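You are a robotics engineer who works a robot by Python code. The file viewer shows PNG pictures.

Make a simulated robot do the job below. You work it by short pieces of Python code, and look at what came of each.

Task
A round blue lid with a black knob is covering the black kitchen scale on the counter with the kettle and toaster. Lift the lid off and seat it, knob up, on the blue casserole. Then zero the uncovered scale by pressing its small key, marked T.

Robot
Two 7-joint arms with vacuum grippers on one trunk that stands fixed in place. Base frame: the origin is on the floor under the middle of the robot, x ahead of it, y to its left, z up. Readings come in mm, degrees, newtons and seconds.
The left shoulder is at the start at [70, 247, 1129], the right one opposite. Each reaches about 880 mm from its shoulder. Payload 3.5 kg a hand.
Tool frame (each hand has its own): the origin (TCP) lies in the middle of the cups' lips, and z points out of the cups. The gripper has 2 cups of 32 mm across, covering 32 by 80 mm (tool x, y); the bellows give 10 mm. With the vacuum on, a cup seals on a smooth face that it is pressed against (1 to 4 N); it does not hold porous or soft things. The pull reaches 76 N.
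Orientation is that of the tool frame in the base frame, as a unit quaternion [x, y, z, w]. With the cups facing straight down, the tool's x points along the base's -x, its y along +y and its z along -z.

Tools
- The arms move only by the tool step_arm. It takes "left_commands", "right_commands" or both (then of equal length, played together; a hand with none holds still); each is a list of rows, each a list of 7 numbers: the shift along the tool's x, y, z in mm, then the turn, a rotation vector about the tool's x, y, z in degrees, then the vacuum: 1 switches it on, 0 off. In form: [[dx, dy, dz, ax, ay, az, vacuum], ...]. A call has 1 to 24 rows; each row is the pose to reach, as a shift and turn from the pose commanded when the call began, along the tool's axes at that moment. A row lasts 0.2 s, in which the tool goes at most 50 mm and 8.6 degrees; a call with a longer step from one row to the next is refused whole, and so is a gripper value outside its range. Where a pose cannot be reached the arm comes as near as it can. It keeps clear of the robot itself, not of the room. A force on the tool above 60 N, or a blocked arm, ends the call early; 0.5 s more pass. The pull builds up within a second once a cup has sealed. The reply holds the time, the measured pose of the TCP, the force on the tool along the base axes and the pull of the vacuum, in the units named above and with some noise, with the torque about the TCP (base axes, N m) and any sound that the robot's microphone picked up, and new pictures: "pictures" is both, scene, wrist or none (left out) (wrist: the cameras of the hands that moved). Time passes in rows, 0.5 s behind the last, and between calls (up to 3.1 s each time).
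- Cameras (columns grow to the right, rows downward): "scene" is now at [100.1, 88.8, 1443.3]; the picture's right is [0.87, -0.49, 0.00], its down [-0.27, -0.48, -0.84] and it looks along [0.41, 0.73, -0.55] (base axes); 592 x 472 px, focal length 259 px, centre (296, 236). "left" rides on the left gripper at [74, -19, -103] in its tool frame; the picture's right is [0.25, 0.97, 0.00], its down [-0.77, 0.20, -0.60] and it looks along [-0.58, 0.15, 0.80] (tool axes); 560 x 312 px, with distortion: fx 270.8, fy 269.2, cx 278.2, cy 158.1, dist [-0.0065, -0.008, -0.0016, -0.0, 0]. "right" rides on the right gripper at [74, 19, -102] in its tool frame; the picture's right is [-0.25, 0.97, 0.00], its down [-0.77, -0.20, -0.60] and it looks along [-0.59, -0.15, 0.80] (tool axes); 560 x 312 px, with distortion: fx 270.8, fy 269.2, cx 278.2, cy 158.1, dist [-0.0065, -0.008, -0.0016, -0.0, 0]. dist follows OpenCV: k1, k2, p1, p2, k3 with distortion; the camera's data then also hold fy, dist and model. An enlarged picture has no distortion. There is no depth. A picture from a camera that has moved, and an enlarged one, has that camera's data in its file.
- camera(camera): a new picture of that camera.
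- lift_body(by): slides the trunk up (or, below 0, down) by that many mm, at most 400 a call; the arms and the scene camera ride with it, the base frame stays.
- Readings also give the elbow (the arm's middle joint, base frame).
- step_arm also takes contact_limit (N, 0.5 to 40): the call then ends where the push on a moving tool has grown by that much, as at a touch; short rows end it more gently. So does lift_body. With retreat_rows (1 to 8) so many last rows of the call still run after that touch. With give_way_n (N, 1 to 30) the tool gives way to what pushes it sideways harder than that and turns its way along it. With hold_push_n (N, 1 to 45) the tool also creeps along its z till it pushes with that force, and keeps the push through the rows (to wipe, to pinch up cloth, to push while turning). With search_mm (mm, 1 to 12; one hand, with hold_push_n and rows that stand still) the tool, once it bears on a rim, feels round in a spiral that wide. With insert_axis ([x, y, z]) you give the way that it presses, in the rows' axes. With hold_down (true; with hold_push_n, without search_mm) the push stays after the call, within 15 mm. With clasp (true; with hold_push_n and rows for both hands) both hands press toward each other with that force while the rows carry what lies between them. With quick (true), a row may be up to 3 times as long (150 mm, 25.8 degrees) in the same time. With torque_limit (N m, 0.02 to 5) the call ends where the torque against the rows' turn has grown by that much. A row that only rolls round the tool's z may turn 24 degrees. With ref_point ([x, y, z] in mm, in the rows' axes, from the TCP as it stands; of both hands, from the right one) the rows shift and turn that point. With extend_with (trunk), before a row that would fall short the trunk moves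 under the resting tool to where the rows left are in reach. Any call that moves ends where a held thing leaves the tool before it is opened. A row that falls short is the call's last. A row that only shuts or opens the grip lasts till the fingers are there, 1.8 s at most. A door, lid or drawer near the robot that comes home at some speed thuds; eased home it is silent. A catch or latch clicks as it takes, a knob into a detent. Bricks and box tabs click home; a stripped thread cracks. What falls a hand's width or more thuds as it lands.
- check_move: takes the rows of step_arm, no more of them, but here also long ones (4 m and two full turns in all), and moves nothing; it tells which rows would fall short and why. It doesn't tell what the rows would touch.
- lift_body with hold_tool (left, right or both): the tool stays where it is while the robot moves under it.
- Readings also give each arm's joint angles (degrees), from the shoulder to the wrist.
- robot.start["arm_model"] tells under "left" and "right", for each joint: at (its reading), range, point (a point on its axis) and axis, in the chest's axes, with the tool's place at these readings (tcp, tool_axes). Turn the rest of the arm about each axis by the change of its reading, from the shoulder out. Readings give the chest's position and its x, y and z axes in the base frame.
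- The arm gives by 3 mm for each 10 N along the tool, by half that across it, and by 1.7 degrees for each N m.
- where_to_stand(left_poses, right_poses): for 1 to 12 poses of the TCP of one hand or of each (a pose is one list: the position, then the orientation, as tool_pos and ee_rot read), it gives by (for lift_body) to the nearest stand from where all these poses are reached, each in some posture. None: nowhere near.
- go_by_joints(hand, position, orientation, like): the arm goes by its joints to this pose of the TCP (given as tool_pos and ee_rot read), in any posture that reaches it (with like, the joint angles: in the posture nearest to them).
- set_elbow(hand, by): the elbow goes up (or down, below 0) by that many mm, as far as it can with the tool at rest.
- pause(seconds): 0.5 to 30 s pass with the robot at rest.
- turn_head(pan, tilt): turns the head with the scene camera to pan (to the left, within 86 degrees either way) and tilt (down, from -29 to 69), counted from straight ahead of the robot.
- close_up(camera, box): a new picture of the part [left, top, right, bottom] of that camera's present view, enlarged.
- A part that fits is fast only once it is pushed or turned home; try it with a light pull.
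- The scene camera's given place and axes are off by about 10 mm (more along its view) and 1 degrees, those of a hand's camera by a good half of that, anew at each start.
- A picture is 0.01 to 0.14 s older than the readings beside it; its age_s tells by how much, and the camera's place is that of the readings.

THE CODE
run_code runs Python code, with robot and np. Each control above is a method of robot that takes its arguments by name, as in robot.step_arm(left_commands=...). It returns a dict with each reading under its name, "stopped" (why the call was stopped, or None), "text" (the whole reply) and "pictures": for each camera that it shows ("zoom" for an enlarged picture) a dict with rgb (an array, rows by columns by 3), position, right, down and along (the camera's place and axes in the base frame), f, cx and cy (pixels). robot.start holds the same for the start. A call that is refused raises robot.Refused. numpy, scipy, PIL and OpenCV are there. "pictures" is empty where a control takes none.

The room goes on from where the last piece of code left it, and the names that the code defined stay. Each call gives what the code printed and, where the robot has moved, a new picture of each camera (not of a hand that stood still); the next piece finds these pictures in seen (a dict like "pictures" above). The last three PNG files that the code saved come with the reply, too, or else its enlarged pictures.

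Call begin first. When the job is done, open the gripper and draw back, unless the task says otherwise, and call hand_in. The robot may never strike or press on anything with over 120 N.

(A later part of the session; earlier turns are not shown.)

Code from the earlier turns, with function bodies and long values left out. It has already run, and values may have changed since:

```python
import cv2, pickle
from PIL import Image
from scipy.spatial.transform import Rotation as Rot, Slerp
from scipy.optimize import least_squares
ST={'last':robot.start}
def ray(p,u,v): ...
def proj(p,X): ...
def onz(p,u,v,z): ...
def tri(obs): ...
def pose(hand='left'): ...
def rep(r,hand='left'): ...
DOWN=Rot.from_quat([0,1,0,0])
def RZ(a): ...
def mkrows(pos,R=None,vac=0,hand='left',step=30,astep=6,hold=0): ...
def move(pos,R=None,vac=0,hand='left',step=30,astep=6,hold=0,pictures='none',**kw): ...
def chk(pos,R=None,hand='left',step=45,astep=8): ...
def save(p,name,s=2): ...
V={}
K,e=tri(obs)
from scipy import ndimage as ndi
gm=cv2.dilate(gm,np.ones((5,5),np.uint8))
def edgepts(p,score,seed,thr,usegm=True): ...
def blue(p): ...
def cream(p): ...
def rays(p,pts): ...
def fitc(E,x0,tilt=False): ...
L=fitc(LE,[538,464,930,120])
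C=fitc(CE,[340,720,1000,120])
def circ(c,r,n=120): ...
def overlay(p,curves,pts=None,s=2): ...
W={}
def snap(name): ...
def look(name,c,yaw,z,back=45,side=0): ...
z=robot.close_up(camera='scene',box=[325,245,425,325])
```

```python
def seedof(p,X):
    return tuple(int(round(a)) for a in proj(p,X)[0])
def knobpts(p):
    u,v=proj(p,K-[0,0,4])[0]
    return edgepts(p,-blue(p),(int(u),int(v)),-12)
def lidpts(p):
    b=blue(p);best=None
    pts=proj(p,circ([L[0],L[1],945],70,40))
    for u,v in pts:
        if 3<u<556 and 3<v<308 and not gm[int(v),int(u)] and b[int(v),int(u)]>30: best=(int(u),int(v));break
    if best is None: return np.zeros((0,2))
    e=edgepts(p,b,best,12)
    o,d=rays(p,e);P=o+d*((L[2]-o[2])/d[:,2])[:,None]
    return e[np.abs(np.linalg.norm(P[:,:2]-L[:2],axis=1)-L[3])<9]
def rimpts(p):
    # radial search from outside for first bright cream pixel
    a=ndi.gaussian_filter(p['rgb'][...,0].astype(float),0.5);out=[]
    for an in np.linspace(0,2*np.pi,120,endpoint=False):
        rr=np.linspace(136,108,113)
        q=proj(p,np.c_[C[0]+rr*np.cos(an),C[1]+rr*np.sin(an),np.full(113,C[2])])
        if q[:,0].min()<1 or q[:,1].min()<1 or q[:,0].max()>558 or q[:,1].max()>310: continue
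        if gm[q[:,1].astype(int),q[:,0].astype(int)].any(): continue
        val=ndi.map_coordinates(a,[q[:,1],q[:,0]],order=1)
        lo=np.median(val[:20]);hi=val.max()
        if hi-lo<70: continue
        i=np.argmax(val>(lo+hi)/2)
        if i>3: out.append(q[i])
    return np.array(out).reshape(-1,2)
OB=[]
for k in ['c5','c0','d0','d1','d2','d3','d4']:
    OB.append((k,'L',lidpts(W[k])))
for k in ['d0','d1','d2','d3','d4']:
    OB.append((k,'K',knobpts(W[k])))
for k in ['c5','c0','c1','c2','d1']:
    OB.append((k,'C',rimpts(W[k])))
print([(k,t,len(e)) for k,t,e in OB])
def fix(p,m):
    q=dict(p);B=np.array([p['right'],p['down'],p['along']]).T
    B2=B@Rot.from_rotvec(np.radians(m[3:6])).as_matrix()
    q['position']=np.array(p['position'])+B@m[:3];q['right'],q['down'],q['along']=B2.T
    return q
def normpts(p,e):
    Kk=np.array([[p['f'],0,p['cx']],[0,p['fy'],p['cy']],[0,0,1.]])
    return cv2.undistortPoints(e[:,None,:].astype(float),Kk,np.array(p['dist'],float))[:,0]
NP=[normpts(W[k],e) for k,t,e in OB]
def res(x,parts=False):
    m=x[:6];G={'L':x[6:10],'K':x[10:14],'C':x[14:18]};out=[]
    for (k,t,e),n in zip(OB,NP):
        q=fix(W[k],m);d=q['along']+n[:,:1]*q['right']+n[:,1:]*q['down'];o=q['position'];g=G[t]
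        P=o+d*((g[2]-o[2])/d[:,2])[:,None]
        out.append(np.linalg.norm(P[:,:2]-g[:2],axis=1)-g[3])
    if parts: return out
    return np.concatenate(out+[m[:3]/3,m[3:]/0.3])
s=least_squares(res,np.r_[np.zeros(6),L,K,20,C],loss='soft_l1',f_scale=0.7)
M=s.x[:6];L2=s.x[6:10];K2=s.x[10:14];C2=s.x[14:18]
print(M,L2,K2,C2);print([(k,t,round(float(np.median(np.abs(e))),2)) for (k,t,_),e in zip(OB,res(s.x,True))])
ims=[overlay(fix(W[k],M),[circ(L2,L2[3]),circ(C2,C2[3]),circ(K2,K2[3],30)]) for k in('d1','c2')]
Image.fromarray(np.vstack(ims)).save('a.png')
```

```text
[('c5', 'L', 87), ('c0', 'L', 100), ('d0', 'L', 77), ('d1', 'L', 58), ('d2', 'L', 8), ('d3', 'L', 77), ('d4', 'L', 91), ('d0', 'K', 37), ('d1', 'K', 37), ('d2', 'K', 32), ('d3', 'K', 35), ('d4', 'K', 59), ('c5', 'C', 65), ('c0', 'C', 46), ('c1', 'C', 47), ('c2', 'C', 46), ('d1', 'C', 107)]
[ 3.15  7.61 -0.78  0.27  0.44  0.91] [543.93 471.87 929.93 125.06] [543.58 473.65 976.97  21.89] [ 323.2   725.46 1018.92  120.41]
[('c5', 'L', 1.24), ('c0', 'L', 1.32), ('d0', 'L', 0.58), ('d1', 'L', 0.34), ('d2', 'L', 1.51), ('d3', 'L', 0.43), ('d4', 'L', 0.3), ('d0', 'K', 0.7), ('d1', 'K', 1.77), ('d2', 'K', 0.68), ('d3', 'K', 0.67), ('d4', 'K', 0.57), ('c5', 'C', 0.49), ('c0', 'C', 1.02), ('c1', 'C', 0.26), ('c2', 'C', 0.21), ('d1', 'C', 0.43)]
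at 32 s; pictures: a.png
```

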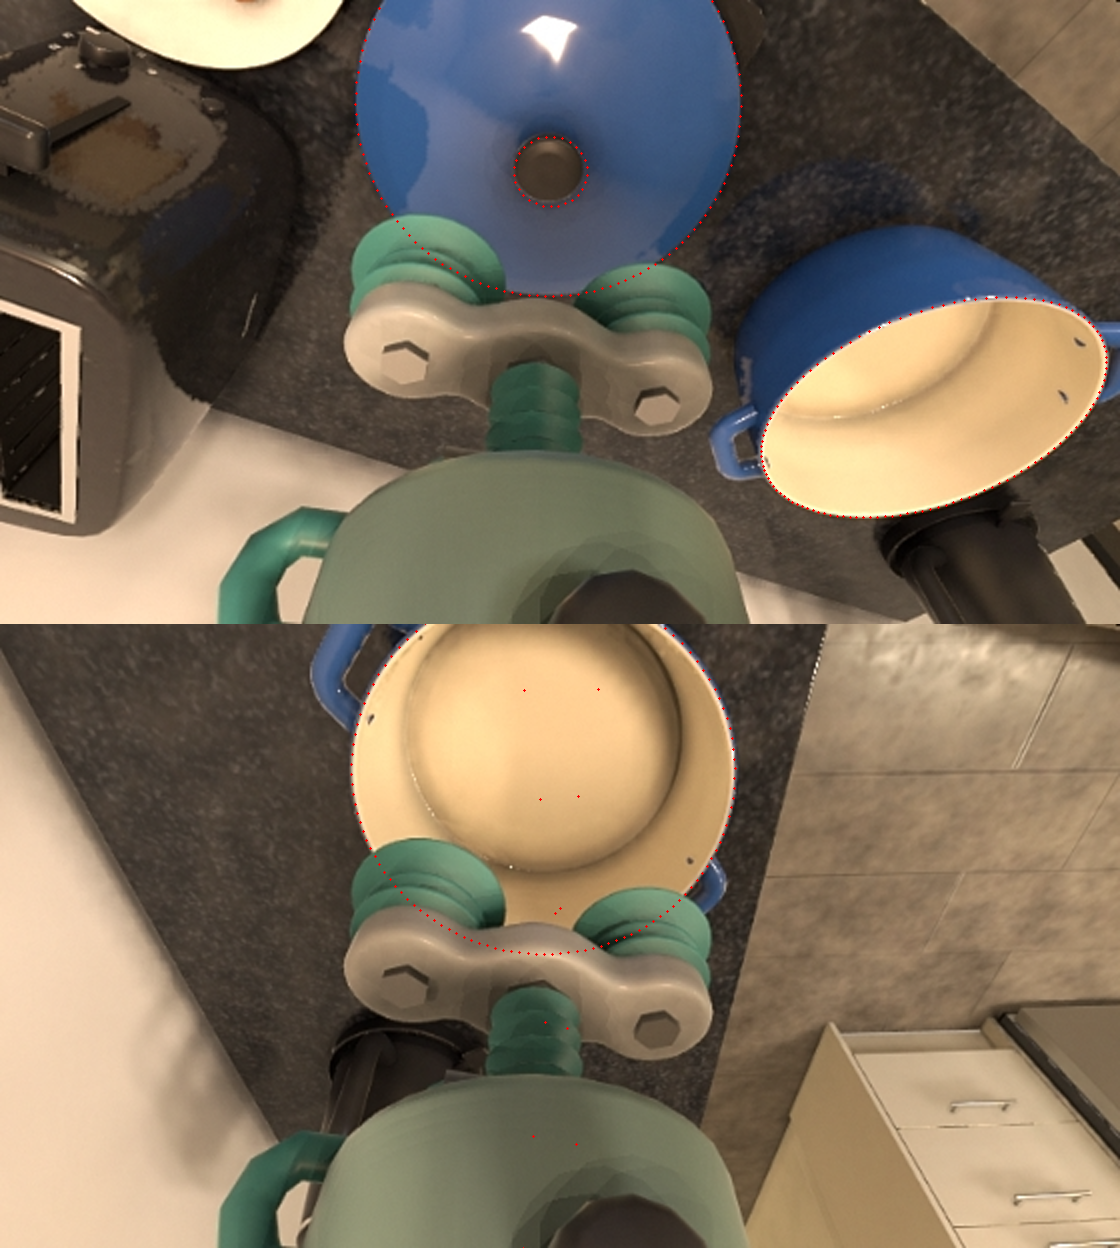

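```python
p=W['d4'];Rt=Rot.from_quat(p['tq'])
cups=[p['tp']+Rt.apply(circ([0,y,0],16,50)) for y in(24,-24)]
a=overlay(p,cups,s=4)[380:900,640:1500];b=overlay(fix(p,M),cups,s=4)[380:900,640:1500]
Image.fromarray(np.vstack([a,b])).save('a.png')
for k in W:
    if 'tp' in W[k]:
        p=W[k];Rt=Rot.from_quat(p['tq']);print(k,Rt.inv().apply(p['position']-p['tp']),np.round(Rt.inv().apply(p['along'])*1000))
```

```text
c5 [  74.15  -19.25 -102.76] [-586.  154.  796.]
c0 [  72.66  -20.85 -101.6 ] [-585.  153.  796.]
c1 [  72.93  -20.18 -103.11] [-582.  154.  798.]
c2 [  74.55  -19.22 -101.57] [-586.  153.  796.]
d2 [  75.16  -18.67 -100.72] [-588.  152.  794.]
d1 [  74.8   -21.37 -103.17] [-584.  152.  797.]
d0 [  75.01  -18.5  -101.89] [-586.  153.  796.]
d3 [  74.75  -19.71 -102.08] [-586.  152.  796.]
d4 [  74.06  -18.76 -101.44] [-585.  152.  797.]
at 32 s; pictures: a.png
```

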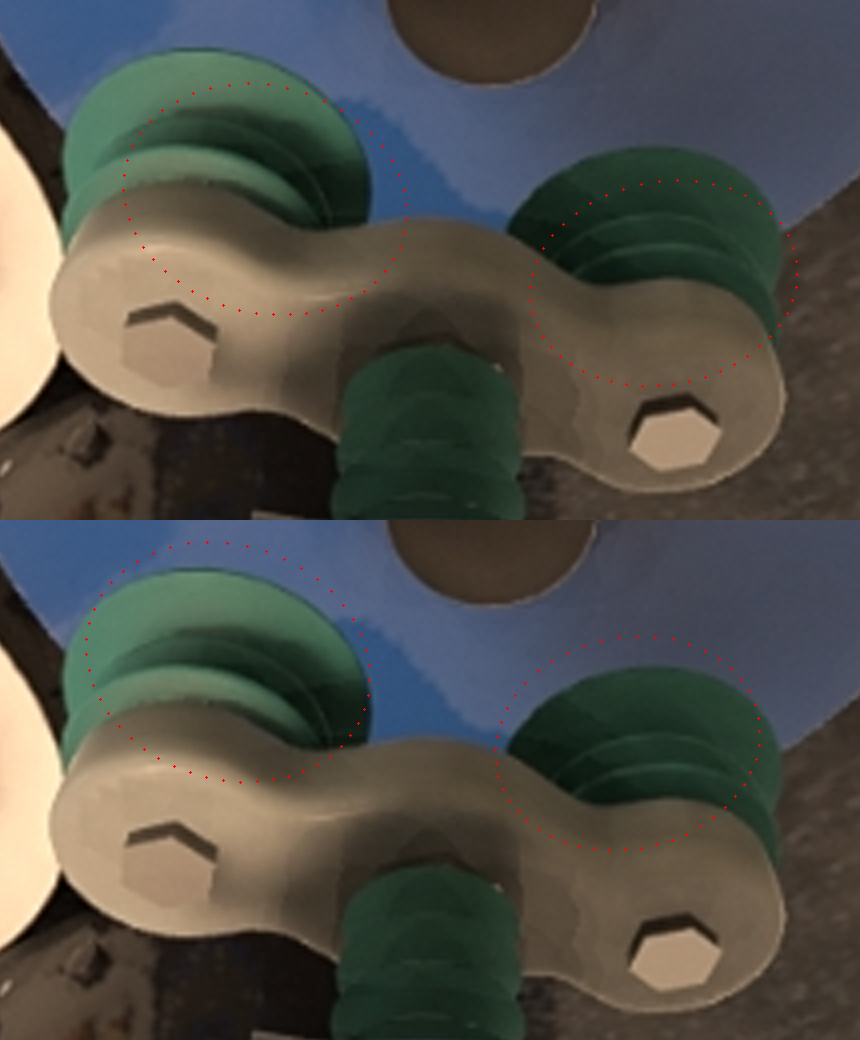

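```python
# nominal mount in tool frame
ks=[k for k in W if 'tp' in W[k]]
Bt=np.array([[.2526,.9676,0],[-.7711,.2014,-.6039],[-.585,.1527,.7965]]).T
Bt=Rot.from_matrix(Bt).as_matrix()
ct=np.mean([Rot.from_quat(W[k]['tq']).inv().apply(W[k]['position']-W[k]['tp']) for k in ks],0);print(ct)
PT=dict(W['d4']);PT['position']=ct;PT['right'],PT['down'],PT['along']=Bt.T
a=W['c0']['rgb'].astype(float)
g=ndi.gaussian_filter(a[...,1]-a[...,0],0.4)
cupE=[]
for (cu,cv),angs in(((213,136),np.linspace(-175,-5,25)),((321,158),np.linspace(-165,-10,25))):
    e=[]
    for an in np.radians(angs):
        rr=np.linspace(10,50,161);u=cu+rr*np.cos(an);v=cv+rr*np.sin(an)*.8
        val=ndi.map_coordinates(g,[v,u],order=1);i=np.argmin(np.gradient(ndi.gaussian_filter1d(val,2)))
        e.append((u[i],v[i]))
    cupE.append(np.array(e))
cupN=[normpts(PT,e) for e in cupE]
def cupres(m,rad=16,zz=-.5):
    q=fix(PT,m);out=[]
    for n,y in zip(cupN,(-24,24)):
        d=q['along']+n[:,:1]*q['right']+n[:,1:]*q['down'];o=q['position'];P=o+d*((zz-o[2])/d[:,2])[:,None]
        out.append(np.linalg.norm(P[:,:2]-[0,y],axis=1)-rad)
    return np.concatenate(out)
vk=sorted(set(k for k,_,_ in OB))
def res2(x,parts=False):
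    m=x[:6];G={'L':x[6:10],'K':x[10:14],'C':x[14:18]};out=[];dv=x[19:].reshape(-1,6)
    for (k,t,e),n in zip(OB,NP):
        q=fix(W[k],m+dv[vk.index(k)]);d=q['along']+n[:,:1]*q['right']+n[:,1:]*q['down'];o=q['position'];g=G[t]
        P=o+d*((g[2]-o[2])/d[:,2])[:,None]
        out.append((np.linalg.norm(P[:,:2]-g[:2],axis=1)-g[3])*0.5)
    if parts: return out
    return np.concatenate(out+[cupres(m,x[18])*1.5,[(x[18]-16)*2],m[:3]/4,m[3:]/0.5,(dv/[.7,.7,.7,.15,.15,.15]).ravel(),(x[6:8]-x[10:12])/1.])
s=least_squares(res2,np.r_[M,L2,K2,C2,16,np.zeros(6*len(vk))],loss='soft_l1',f_scale=1)
M=s.x[:6];L2=s.x[6:10];K2=s.x[10:14];C2=s.x[14:18]
print(M,L2,K2,C2,s.x[18]);print([(k,t,round(2*float(np.median(np.abs(e))),2)) for (k,t,_),e in zip(OB,res2(s.x,True))]);print(s.x[19:].reshape(-1,6))
q=fix(PT,M);q['rgb']=W['c0']['rgb']
Image.fromarray(overlay(q,[circ([0,y,0],16,50) for y in(24,-24)],np.vstack(cupE),s=4)[380:900,640:1500]).save('a.png')
```

```text
[  74.23  -19.61 -102.04]
[3.86 3.44 6.08 0.36 0.36 0.74] [543.63 472.1  922.78 124.7 ] [543.81 474.28 969.29  22.  ] [ 322.92  724.94 1010.91  120.03] 16.441612891987123
[('c5', 'L', 1.47), ('c0', 'L', 1.32), ('d0', 'L', 0.4), ('d1', 'L', 0.25), ('d2', 'L', 0.86), ('d3', 'L', 0.17), ('d4', 'L', 0.29), ('d0', 'K', 0.62), ('d1', 'K', 1.22), ('d2', 'K', 0.58), ('d3', 'K', 0.73), ('d4', 'K', 0.43), ('c5', 'C', 0.17), ('c0', 'C', 0.14), ('c1', 'C', 0.14), ('c2', 'C', 0.12), ('d1', 'C', 0.27)]
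[[ 0.32  0.1  -0.04 -0.03  0.02  0.04]
 [ 0.01 -0.22 -0.13  0.08 -0.   -0.  ]
 [ 0.17 -0.06 -0.05  0.02  0.05  0.01]
 [-0.45 -0.01  0.45  0.1  -0.1  -0.06]
 [-0.06  0.52 -0.08 -0.12  0.02  0.03]
 [ 0.81 -0.29  0.35 -0.11  0.02  0.01]
 [-0.45  0.14  0.1   0.03 -0.14 -0.04]
 [ 0.36  0.05 -0.85  0.07  0.01 -0.03]
 [-0.71 -0.26 -0.02 -0.01  0.1   0.15]]
at 32 s; pictures: a.png
```

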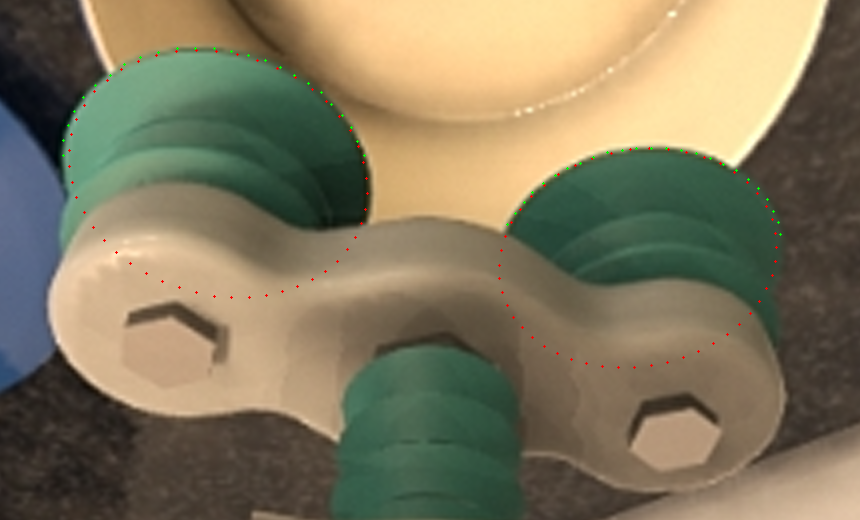

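```python
move([543.7,473.3+24,1025],DOWN,step=15,hold=2);p=snap('e0')
q=fix(p,M)
Rt=Rot.from_quat(p['tq'])
Image.fromarray(overlay(q,[circ(K2,K2[3],40),circ(L2,L2[3])],s=2)).save('a.png')
z=robot.close_up(camera='scene',box=[340,225,420,295])
```

```text
t 33.6 stop None pos [543.4, 498.0, 1023.2] q [0.002, 1.0, 0.002, 0.001] F [-0.9, 0.0, 0.7] T [-0.01, -0.04, 0.06] pull 0.1 J [137.9, 8.4, -40.2, 85.6, -33.4, -50.9, -9.2] elb [323.0, 319.4, 1372.3]
at 34 s; pictures: scene, left, a.png
```

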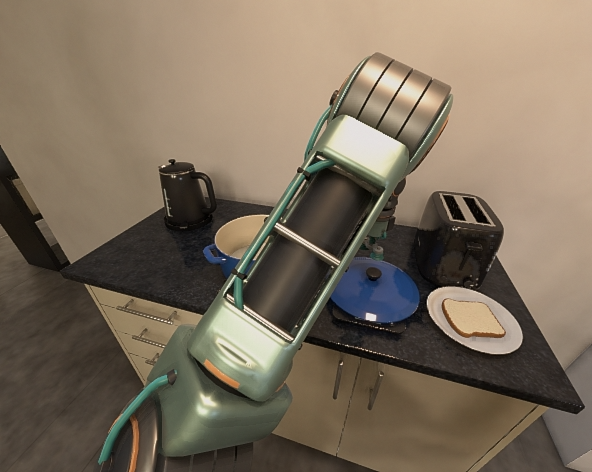

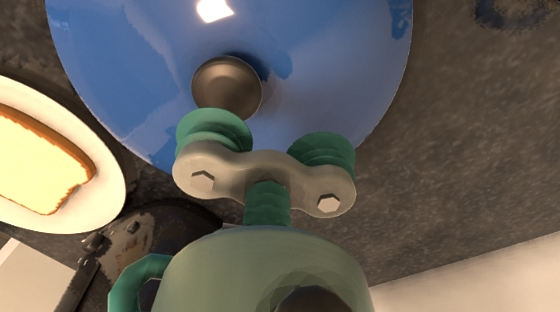

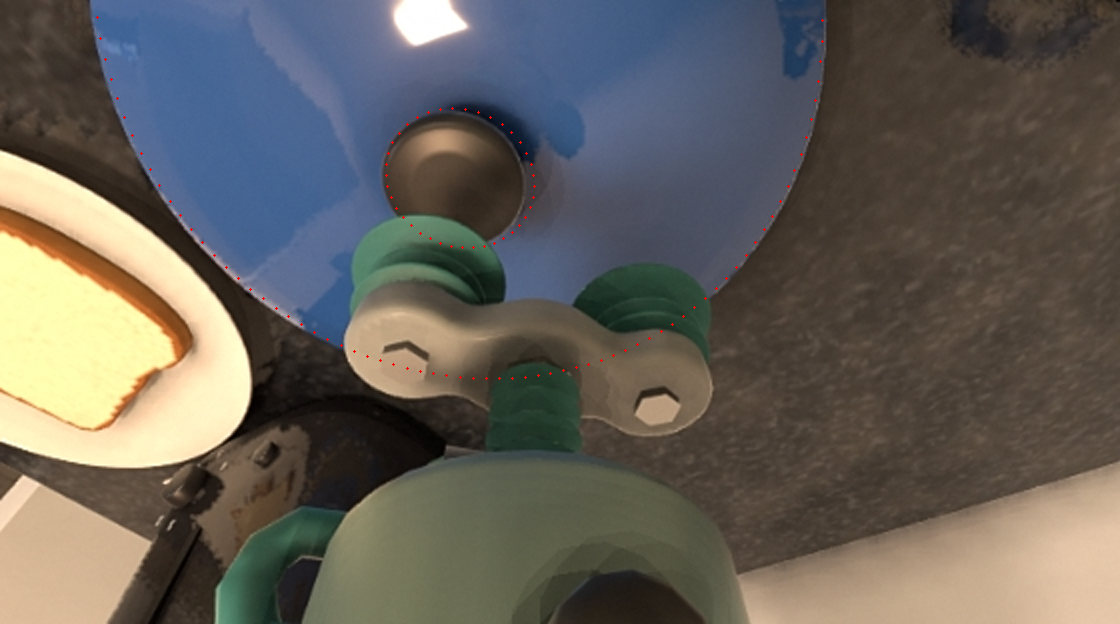

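```python
move([543.7,472.4+24,988],DOWN,step=10,hold=2)
r=move([543.7,472.4+24,962],DOWN,step=2,contact_limit=3,pictures='wrist')
print(r['text'])
```

```text
t 35.8 stop None pos [542.4, 497.0, 989.1] q [-0.003, 1.0, 0.002, -0.002] F [0.0, -0.5, 0.8] T [0.02, 0.03, -0.01] pull 0.0 J [134.1, 8.0, -40.8, 87.0, -34.5, -46.1, -8.5] elb [339.4, 311.7, 1356.7]
t 38.5 stop stopped in row 11 (left hand): the force on the tool changed by as much as was asked; the commanded pose now lies on the row's line, as far along as the tool got pos [543.9, 497.1, 972.5] q [0.001, 1.0, -0.004, -0.002] F [-0.4, 1.2, 3.0] T [-0.06, -0.01, 0.01] pull 0.0 J [132.3, 8.8, -40.1, 86.4, -34.4, -45.0, -9.0] elb [346.8, 322.8, 1346.0]
time_s: 38.5
left_tool_pos: [543.9, 497.1, 972.5]
left_ee_rot: [0.001, 1.0, -0.004, -0.002]
left_ft_force: [-0.4, 1.2, 3.0]
left_wrist_torque: [-0.06, -0.01, 0.01]
left_pull: 0.0
left_joint angles: [132.3, 8.8, -40.1, 86.4, -34.4, -45.0, -9.0]
left_elbow: [346.8, 322.8, 1346.0]
right_tool_pos: [458.6, 20.0, 1193.0]
right_ee_rot: [0.0, 1.0, 0.001, -0.001]
right_ft_force: [0.4, -0.5, -0.9]
right_wrist_torque: [-0.03, -0.02, -0.01]
right_pull: 0.1
right_joint angles: [153.8, -4.9, 55.7, 83.9, 56.0, -67.3, -0.2]
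right_elbow: [242.1, -191.1, 1441.1]
left joints allow a turn about the tool's z of: [180.0, -240.0]
trunk travel left (down, up): [-625.0, 215.0]
chest position: [1.3, 0.2, 1129.5]
chest axes: [[1.0, 0.0, 0.0], [0.0, 1.0, -0.0002], [0.0, 0.0002, 1.0]]
head pan, tilt: [60.5, 33.1]
stopped in row 11 (left hand): the force on the tool changed by as much as was asked; the commanded pose now lies on the row's line, as far along as the tool got
at 38 s; pictures: scene, left
```

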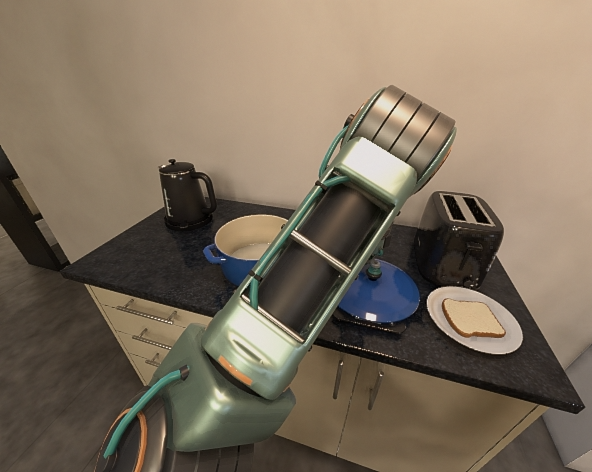

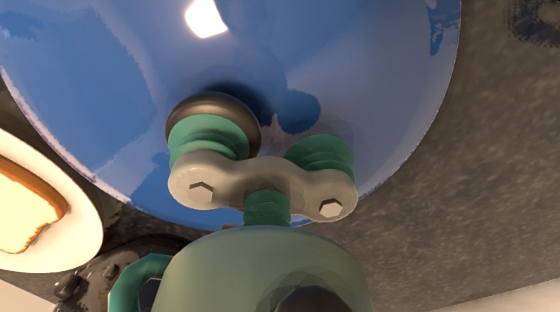

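```python
r=rep(robot.step_arm(left_commands=[[0,0,0.5,0,0,0,1]]*7,pictures='wrist'))
z=robot.close_up(camera='left',box=[140,70,300,190])
```

```text
t 40.4 stop None pos [544.5, 495.7, 972.2] q [0.001, 1.0, -0.009, -0.004] F [1.4, -1.3, 3.4] T [-0.62, 0.18, 0.03] pull 38.2 J [132.4, 9.3, -39.8, 86.2, -34.7, -45.5, -8.8] elb [343.3, 325.1, 1348.6]
at 40 s; pictures: scene, left, 057_zoom.png
```

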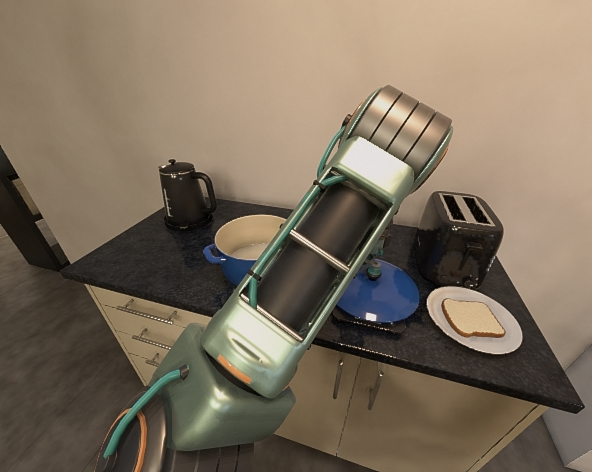

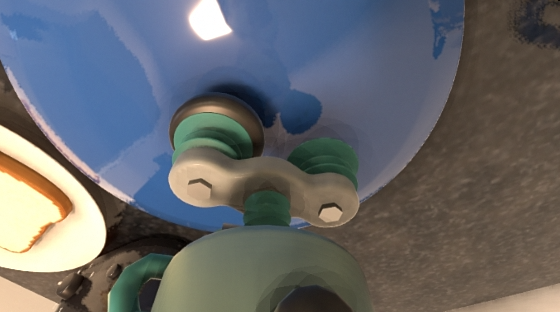

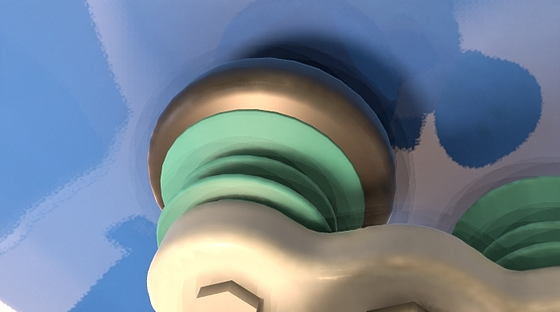

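```python
r=move([543.9,496.5,994],DOWN,vac=1,step=2,hold=4,pictures='wrist')
p=snap('f0');print(ST['last']['left_ft_force'],ST['last']['left_wrist_torque'])
z=robot.close_up(camera='scene',box=[325,235,435,335])
```

```text
t 44.3 stop None pos [544.0, 496.1, 994.0] q [-0.004, 1.0, 0.006, 0.003] F [-0.6, 0.0, -10.0] T [-0.64, -0.02, 0.02] pull 38.2 J [134.9, 7.2, -41.0, 87.8, -34.1, -45.8, -8.7] elb [334.7, 312.5, 1362.5]
[-0.8, 0.5, -12.0] [-0.61, 0.0, -0.02]
at 45 s; pictures: scene, left, 062_zoom.png
```

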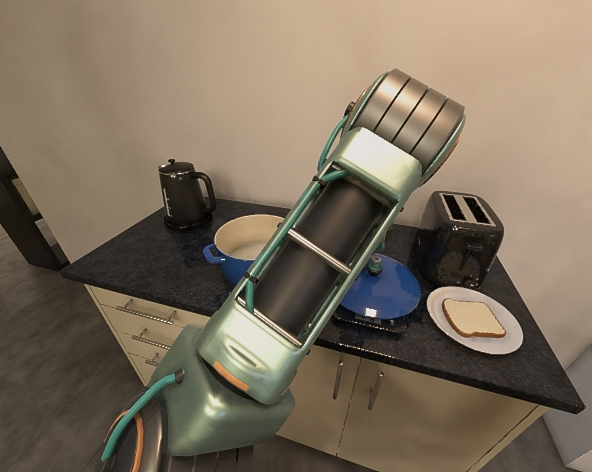

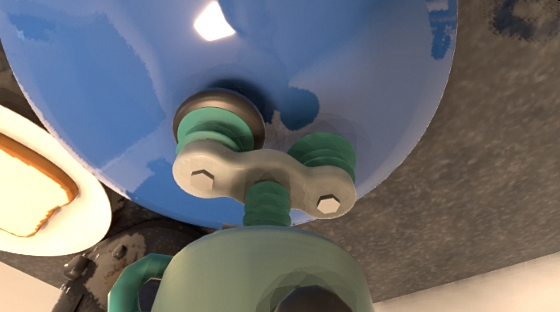

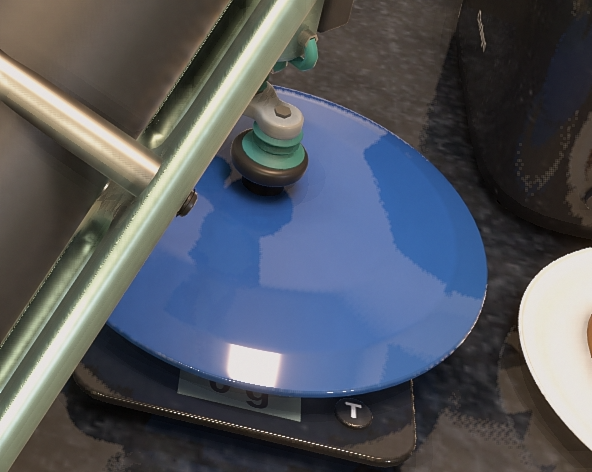

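```python
r=move([543.9,496.5,1115],DOWN,vac=1,step=8,hold=4,pictures='wrist')
p=snap('f1');print(ST['last']['left_ft_force'],ST['last']['left_wrist_torque'])
z=robot.close_up(camera='scene',box=[315,205,455,345])
```

```text
t 49.0 stop None pos [543.4, 495.7, 1114.8] q [0.001, 1.0, 0.003, -0.001] F [1.2, 0.0, -12.2] T [-0.61, 0.01, 0.01] pull 37.9 J [145.6, 8.6, -39.9, 79.7, -35.9, -63.4, -5.2] elb [285.5, 318.7, 1405.8]
[0.1, -1.1, -11.4] [-0.63, -0.02, -0.01]
at 50 s; pictures: scene, left, 067_zoom.png
```

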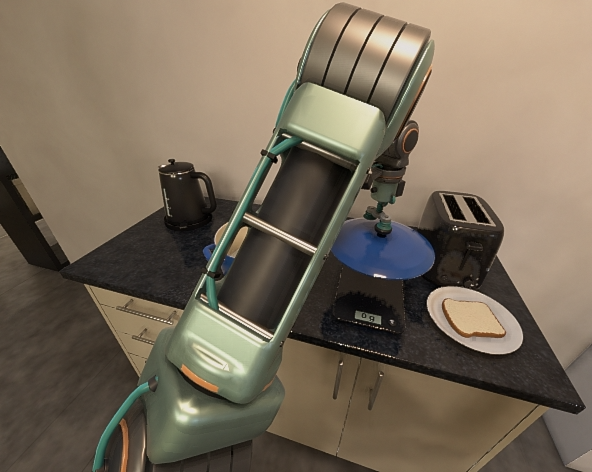

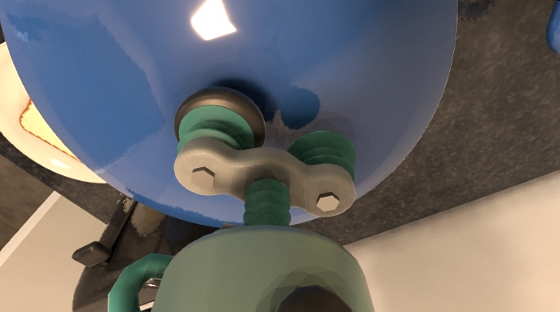

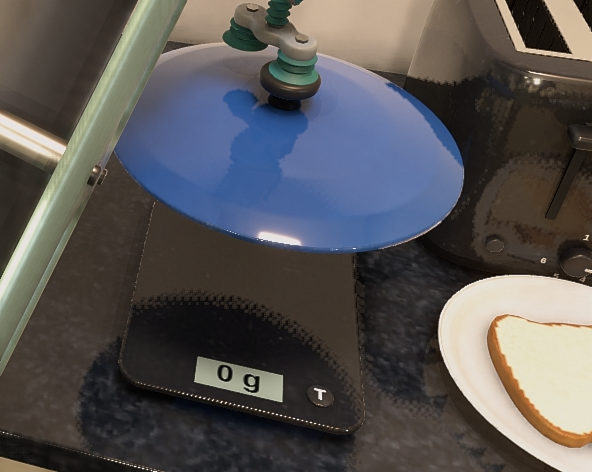

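```python
def lidedge(p,c,Rr=124.7,span=12):
    # p: corrected camera; c: guess of centre
    b=ndi.gaussian_filter(blue(p),0.6);out=[]
    for an in np.linspace(0,2*np.pi,240,endpoint=False):
        rr=np.linspace(Rr-span,Rr+span,97)
        X=np.c_[c[0]+rr*np.cos(an),c[1]+rr*np.sin(an),np.full(97,c[2])]
        if ((X-p['position'])@p['along']).min()<20: continue
        q=proj(p,X)
        if q[:,0].min()<1 or q[:,1].min()<1 or q[:,0].max()>558 or q[:,1].max()>310: continue
        if gm[q[:,1].astype(int),q[:,0].astype(int)].any(): continue
        val=ndi.map_coordinates(b,[q[:,1],q[:,0]],order=1)
        hi=np.median(val[:20]);lo=np.median(val[-20:])
        if hi-lo<20: continue
        i=np.where(val>(hi+lo)/2)[0].max()
        if 5<i<92: out.append(q[i])
    return np.array(out)
def fitlid(p,c,Rr=124.7,prior=None):
    e=lidedge(p,c,Rr);o,d=rays(p,e)
    def f(x):
        n=np.array([x[3],x[4],1.]);P=o+d*(((x[:3]-o)@n)/(d@n))[:,None]
        r=np.linalg.norm(P-x[:3],axis=1)-Rr
        return r if prior is None else np.r_[r,x[3:5]*prior]
    s=least_squares(f,np.r_[c,0,0],loss='soft_l1',f_scale=.5)
    print('n',len(e),'c',s.x[:3],'tilt deg',np.degrees(s.x[3:]),'res',np.median(np.abs(s.fun)));return s.x,e
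def toolcam(p):
    q=fix(PT,M);q=dict(q);D=DOWN.as_matrix()
    for k in('position','right','down','along'): q[k]=D@q[k]
    q['rgb']=p['rgb'];return q
for k in('f0','f1'):
    x,e=fitlid(toolcam(W[k]),np.array([0,-24,-52.]));fitlid(toolcam(W[k]),np.array([0,-24,-52.]),prior=1e4)
fitlid(fix(W['e0'],M),L2[:3]);fitlid(fix(W['e0'],M),L2[:3],prior=1e4)
Image.fromarray(overlay(toolcam(W['f1']),[],e)).save('a.png')
```

```text
n 84 c [-14.2  -46.57 -45.83] tilt deg [ -1.89 -13.85] res 0.48641025462121235
n 84 c [  4.12 -19.58 -55.2 ] tilt deg [-0.  0.] res 0.777191752670646
n 84 c [ -5.51 -25.55 -54.16] tilt deg [-2.98 -2.48] res 0.2726360663639582
n 84 c [  2.16 -20.63 -54.65] tilt deg [-0.  0.] res 0.36776975151400393
n 80 c [546.16 470.58 925.09] tilt deg [ 3.01 -0.9 ] res 0.2677748988080566
n 80 c [541.36 471.77 924.34] tilt deg [ 0. -0.] res 0.5228465683960835
at 50 s; pictures: a.png
```

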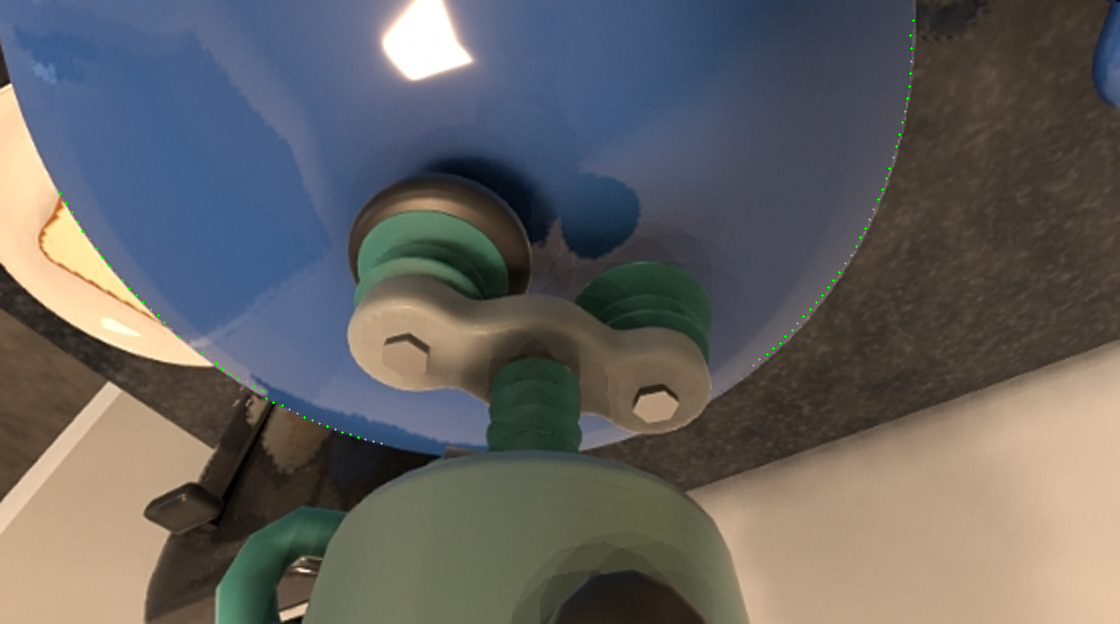

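```python
W['zs1']=z['pictures']['zoom']
tgt=np.array([C2[0]-2,C2[1]+21.5,1115])
chk(tgt,DOWN)
mid=(pose()[0]+tgt)/2;mid[2]=1118
def smooth(pos,R=None,n=24,vac=1,**kw):
    p0,R0=pose();R=R if R is not None else R0
    d=R0.inv().apply(np.array(pos,float)-p0);rv=np.degrees((R0.inv()*R).as_rotvec())
    ss=(1-np.cos(np.linspace(0,np.pi,n+1)[1:]))/2
    return rep(robot.step_arm(left_commands=[list(map(float,np.r_[d*s,rv*s]))+[vac] for s in ss],**kw))
r=smooth(tgt,DOWN,pictures='both')
p=snap('f2')
```

```text
every row is in reach
t 54.8 stop None pos [319.8, 747.8, 1113.2] q [0.001, 1.0, -0.005, 0.001] F [0.4, 0.2, -11.8] T [-0.63, -0.03, -0.01] pull 37.7 J [154.6, 31.9, -71.4, 70.8, -41.0, -66.7, -35.4] elb [203.3, 459.2, 1385.1]
at 55 s; pictures: scene, left
```

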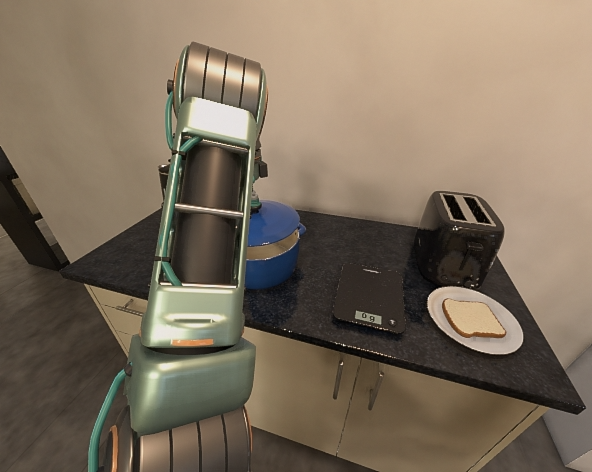

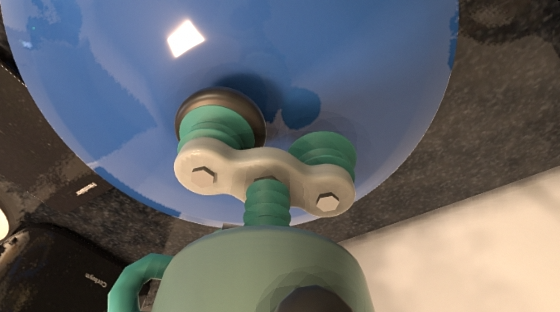

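```python
r=rep(robot.set_elbow(hand='left',by=-70));print(r['text'].splitlines()[-1])
z=robot.close_up(camera='scene',box=[195,175,335,295]);W['zs2']=z['pictures']['zoom']
```

```text
t 56.9 stop None pos [321.8, 747.6, 1114.3] q [0.001, 1.0, -0.005, 0.001] F [0.2, -0.1, -12.2] T [-0.61, 0.0, -0.03] pull 38.2 J [154.6, 31.9, -71.3, 70.8, -41.0, -66.8, -35.4] elb [201.2, 460.8, 1383.9]
head pan, tilt: [60.5, 33.1]
at 57 s; pictures: scene, 075_zoom.png
```

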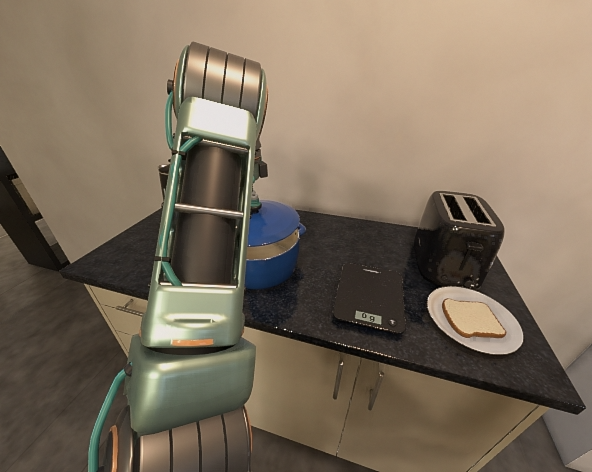

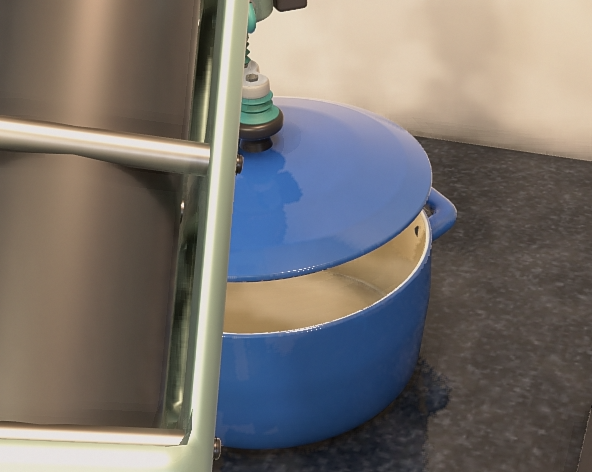

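```python
def search(p,score,c,Rr,span=10,n=120,minc=20,sign=1,excl=None):
    b=ndi.gaussian_filter(score,0.8);out=[];H,Wd=b.shape
    for an in np.linspace(0,2*np.pi,n,endpoint=False):
        rr=np.linspace(Rr-span,Rr+span,81)
        q=proj(p,np.c_[c[0]+rr*np.cos(an),c[1]+rr*np.sin(an),np.full(81,c[2])])
        if q[:,0].min()<1 or q[:,1].min()<1 or q[:,0].max()>Wd-2 or q[:,1].max()>H-2: continue
        if excl is not None and excl(q): continue
        val=ndi.map_coordinates(b,[q[:,1],q[:,0]],order=1)
        hi=val.max();lo=np.median(val[-12:])
        if hi-lo<minc: continue
        i=np.where(val>(hi+lo)/2)[0].max()
        if 5<i<76: out.append(q[i])
    return np.array(out).reshape(-1,2)
# first coarse: knob
print(proj(W['zs'],[543.7,472.4,971]),proj(V['sz0'],[543.7,472.4,971]))
ims=[overlay(W['zs'],[circ(L2,124.7),circ([543.7,472.4,970],20.5,30)],s=1),overlay(W['zs2'],[circ(C2,120),circ(pose()[0]+[2,-21.5,-54],124.7)],s=1)]
Image.fromarray(np.hstack(ims)).save('a.png')
```

```text
[[248.81 147.62]] [[244.92 156.93]]
at 57 s; pictures: a.png
```

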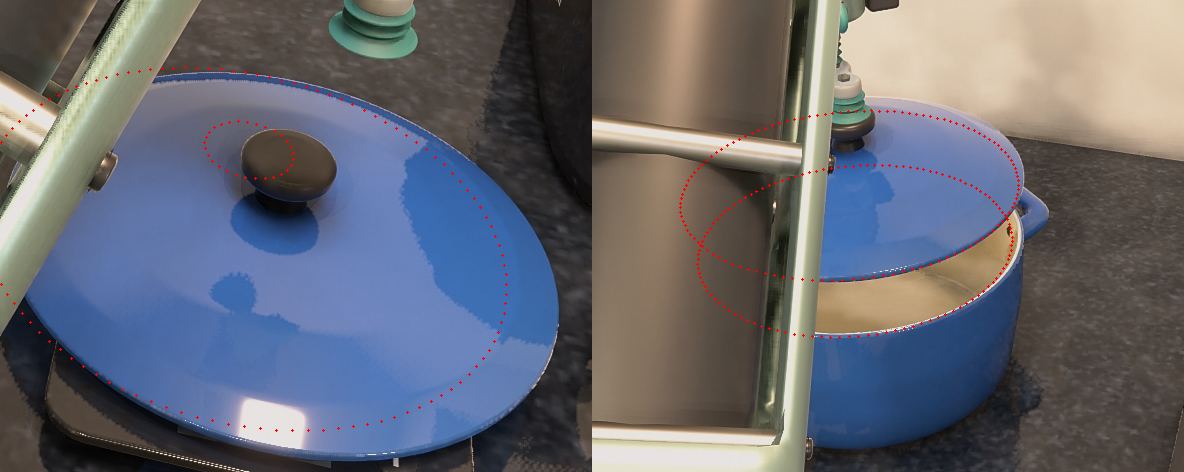

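```python
e1=edgepts(W['zs'],blue(W['zs']),(400,300),15,usegm=False)
e1=e1[(e1[:,0]>170)|(e1[:,1]>335)][::2]
e1=e1[e1[:,1]>110]  # far side is the dome's silhouette
sp=V['s5'];
e2=search(W['zs2'],W['zs2']['rgb'][...,0].astype(float),C2[:3]+[4,-3,0],120,span=12,n=240,minc=60,excl=lambda q:(q[:,0].min()<232)or(q[:,1].min()<222))
kn=np.array([289.5,164.5])
def sres(m):
    out=[]
    for p,e,g in((W['zs'],e1,np.r_[L2[:3],124.7]),(W['zs2'],e2,C2)):
        q=fix(p,m);o,d=rays(q,e);P=o+d*((g[2]-o[2])/d[:,2])[:,None];out.append(np.linalg.norm(P[:,:2]-g[:2],axis=1)-g[3])
    out.append((proj(fix(W['zs'],m),[543.7,472.4,970])[0]-kn)*1.5)
    return np.concatenate(out+[m[:3]/8,m[3:]/.7])
s=least_squares(sres,np.zeros(6),loss='soft_l1');MS=s.x;print(MS,np.median(np.abs(s.fun)),len(e1),len(e2))
def heldfit(zs,wp,cmin,ymin=0):
    q=fix(zs,MS);tp=wp['tp']
    e=search(q,blue(zs),tp+[1,-22,-53],124.7,span=9,n=240,minc=40,excl=cmin)
    qw=fix(wp,M);ew=lidedge(qw,tp+[1,-22,-53])
    RR=[rays(q,e),rays(qw,ew)]
    def f(x):
        n=np.array([x[3],x[4],1.]);return np.concatenate([np.linalg.norm(o+d*(((x[:3]-o)@n)/(d@n))[:,None]-x[:3],axis=1)-124.7 for o,d in RR])
    s=least_squares(f,np.r_[tp+[1,-22,-53],0,0],loss='soft_l1',f_scale=.5)
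    print(len(e),len(ew),'centre',s.x[:3],'rel',s.x[:3]-tp,'normal deg',np.degrees(s.x[3:]),np.median(np.abs(s.fun)))
    return s.x,e
x1,ea=heldfit(W['zs1'],W['f1'],lambda q:q[:,0].min()<140 or q[:,1].min()<110)
x2,eb=heldfit(W['zs2'],W['f2'],lambda q:q[:,0].min()<240 or q[:,1].min()<150 or (q[:,0].max()>420 and q[:,1].max()>185))
ims=[overlay(fix(W['zs'],MS),[circ(L2,124.7),circ([543.7,472.4,970],20.5,30)],e1,s=1),overlay(fix(W['zs2'],MS),[circ(C2,120),circ(x2,124.7)],np.r_[e2,eb],s=1)]
Image.fromarray(np.hstack(ims)).save('a.png')
```

```text
[ 54.05 113.94  37.     9.71  -4.3   -0.62] 4.6366509014135975 255 71
29 84 centre [ 543.43  465.18 1062.65] rel [ -0.07 -30.62 -52.05] normal deg [ 0.29 -5.52] 0.7856587098380743
18 86 centre [ 319.56  723.53 1059.32] rel [ -2.34 -24.17 -54.98] normal deg [-1.75 -1.6 ] 0.28497026156460237
at 57 s; pictures: a.png
```

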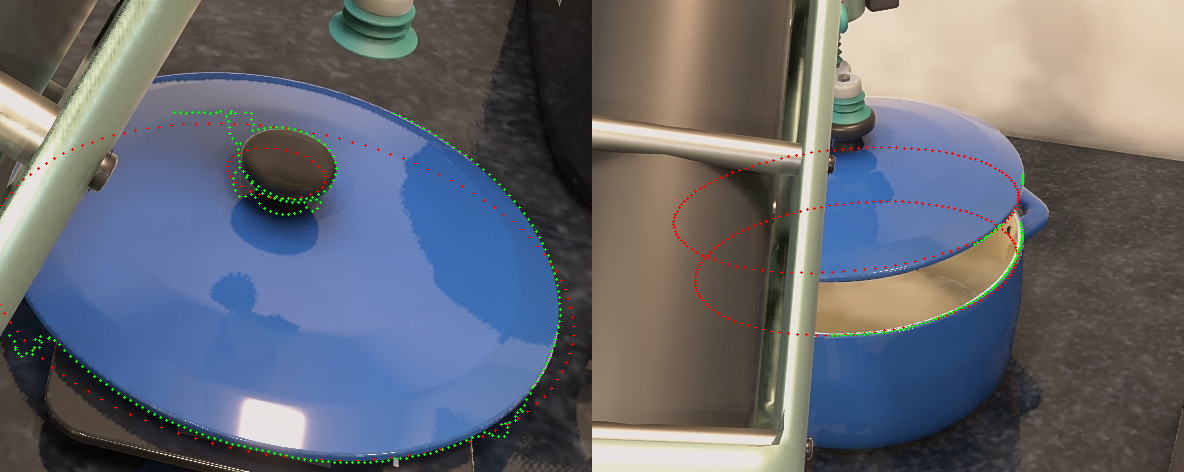

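```python
e1=np.array([(160,76),(200,72),(260,74),(330,88),(400,117),(470,160),(520,210),(550,265),(558,320),(540,380),(500,417),(440,447),(370,460),(300,458),(220,440),(150,410),(90,373),(50,335)],float)
e2=e2[e2[:,0]<2000]
for it in range(2):
    s=least_squares(sres,np.zeros(6),loss='soft_l1',f_scale=.7);MS=s.x;print(MS,np.median(np.abs(s.fun)),len(e1),len(e2))
    if it==0:
        e1=search(fix(W['zs'],MS),blue(W['zs']),L2[:3],124.7,span=6,n=90,minc=30,excl=lambda q:q[:,0].min()<170 and q[:,1].min()<335)
        e2=search(fix(W['zs2'],MS),W['zs2']['rgb'][...,0].astype(float),C2[:3],120,span=9,n=120,minc=60,excl=lambda q:(q[:,0].min()<232)or(q[:,1].min()<222))
x1,ea=heldfit(W['zs1'],W['f1'],lambda q:q[:,0].min()<140 or q[:,1].min()<110)
x2,eb=heldfit(W['zs2'],W['f2'],lambda q:q[:,0].min()<240 or q[:,1].min()<150 or (q[:,0].max()>420 and q[:,1].max()>185))
ims=[overlay(fix(W['zs'],MS),[circ(L2,124.7),circ([543.7,472.4,970],20.5,30)],e1,s=1),overlay(fix(W['zs2'],MS),[circ(C2,120),circ(x2,124.7)],np.r_[e2,eb],s=1)]
Image.fromarray(np.hstack(ims)).save('a.png')
```

```text
[-6.85  2.99 41.72 -0.06 -0.   -0.68] 0.23063547588139954 18 71
[-8.99  6.02 40.42  0.2   0.16 -0.63] 0.3336840111567909 58 33
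84 84 centre [ 542.4   473.95 1060.13] rel [ -1.1  -21.85 -54.57] normal deg [-0.74 -0.93] 0.2955947478955352
52 86 centre [ 319.63  725.22 1059.24] rel [ -2.27 -22.48 -55.06] normal deg [-1.43 -0.59] 0.3637749323007924
at 57 s; pictures: a.png
```

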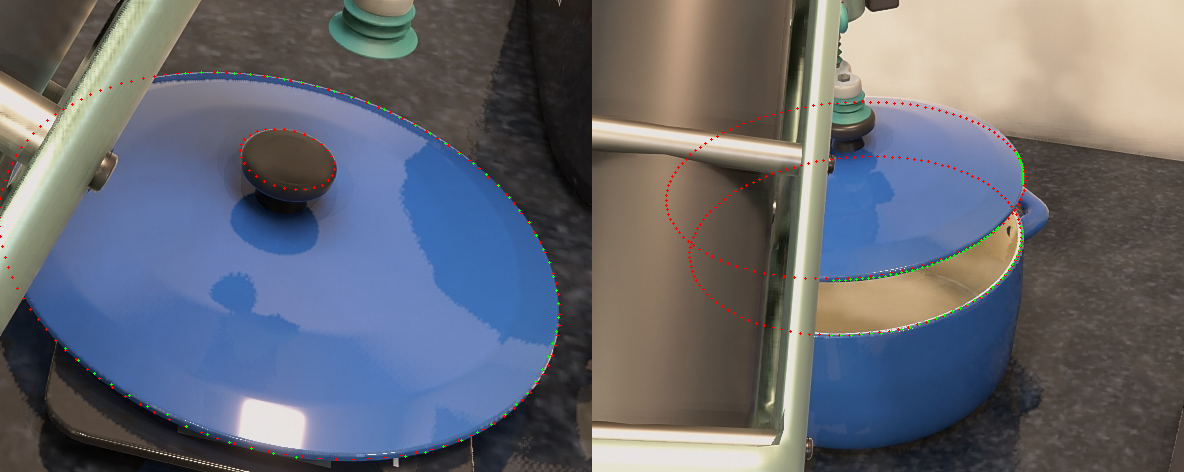

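```python
T=np.array([C2[0]+0.9,C2[1]+22.0,1086])
r=smooth(T,DOWN,n=10,pictures='none')
p=snap('f3');print(p['tp'],p['tq'])
z=robot.close_up(camera='scene',box=[225,195,325,275]);W['zs3']=z['pictures']['zoom']
x3,eb=heldfit(W['zs3'],W['f3'],lambda q:q[:,0].min()<170 or q[:,1].min()<130 or (q[:,0].max()>400 and q[:,1].max()>170))
Image.fromarray(overlay(fix(W['zs3'],MS),[circ(C2,120),circ(x3,124.7)],eb,s=2)).save('a.png')
```

```text
t 59.2 stop None pos [322.9, 747.0, 1084.7] q [0.002, 1.0, 0.001, -0.001] F [-0.3, 0.1, -11.3] T [-0.66, -0.01, 0.01] pull 37.7 J [151.3, 31.6, -71.8, 74.0, -40.8, -61.4, -36.8] elb [217.2, 457.8, 1378.1]
[ 322.8  747.  1084.8] [ 0.  1.  0. -0.]
41 87 centre [ 321.36  725.46 1030.22] rel [ -1.44 -21.54 -54.58] normal deg [-1.23 -1.19] 0.23188499846236965
at 60 s; pictures: scene, left, a.png
```

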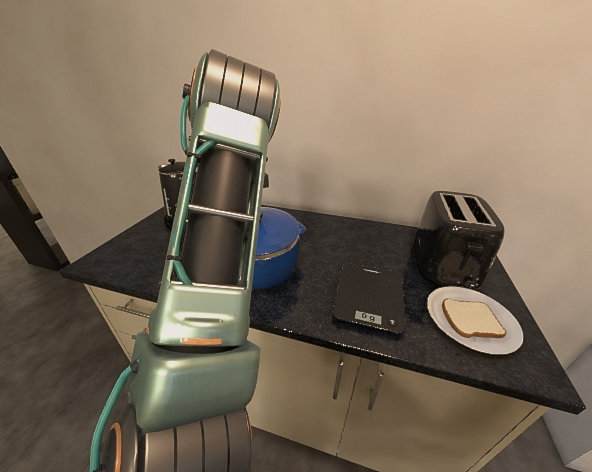

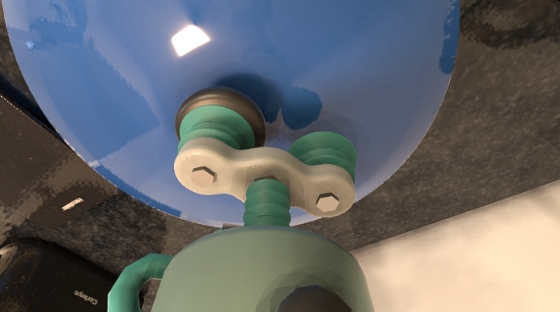

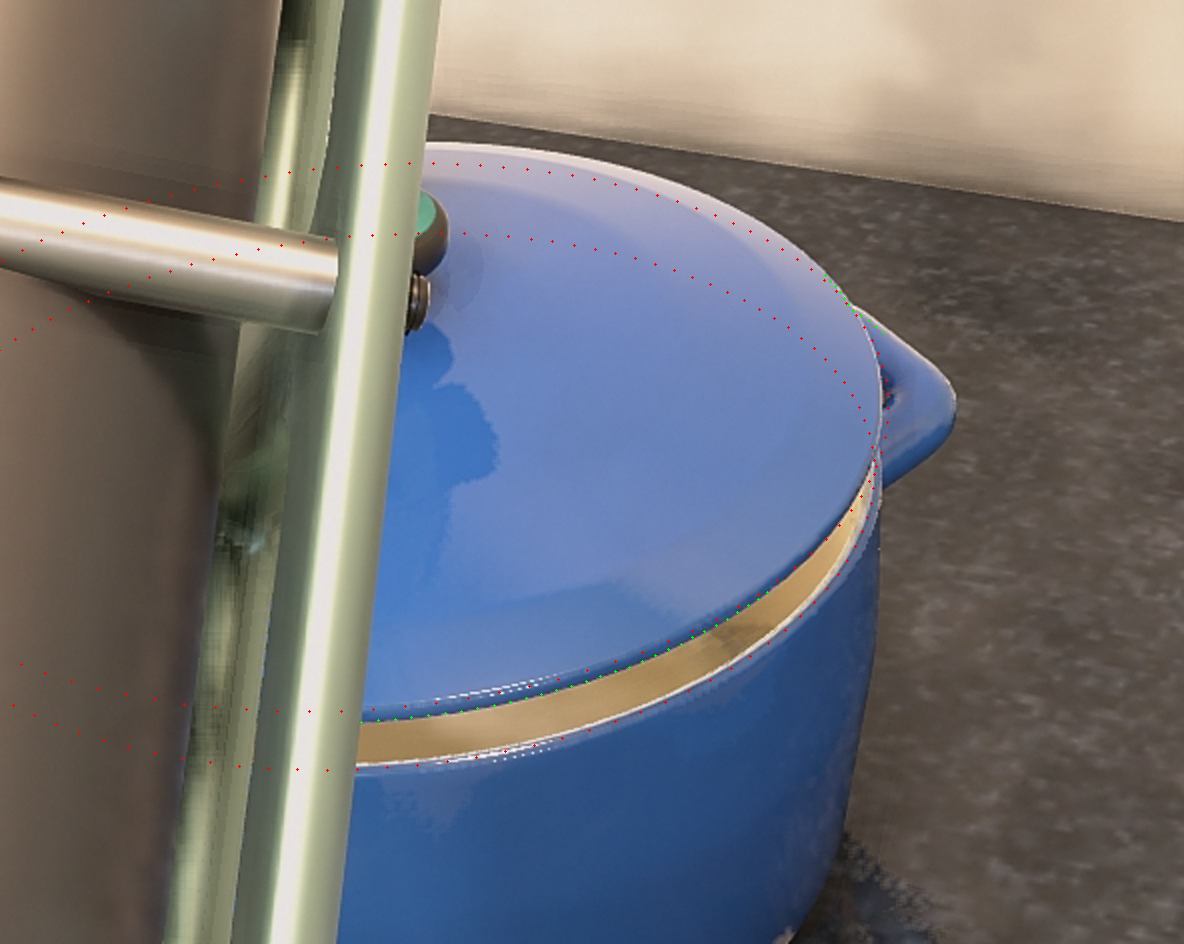

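```python
r=move([324.3,746.6,1058],DOWN,vac=1,step=1.5,contact_limit=7,pictures='none')
p=snap('f4');print(p['tp'],p['tq'],ST['last']['left_ft_force'],ST['last']['left_wrist_torque'])
z=robot.close_up(camera='scene',box=[225,195,325,275]);W['zs4']=z['pictures']['zoom']
```

```text
t 63.6 stop stopped in row 17 (left hand): the force on the tool changed by as much as was asked; the commanded pose now lies on the row's line, as far along as the tool got pos [324.0, 745.6, 1065.9] q [-0.002, 1.0, -0.007, -0.001] F [0.5, 0.4, -8.3] T [-0.97, 0.13, -0.01] pull 38.3 J [149.8, 32.9, -70.8, 74.5, -40.4, -60.1, -36.6] elb [220.9, 465.3, 1370.1]
[ 323.5  745.2 1066.1] [-0.  1. -0. -0.] [-0.2, 0.4, -7.7] [-1.02, 0.1, 0.07]
at 64 s; pictures: scene, left, 085_zoom.png
```

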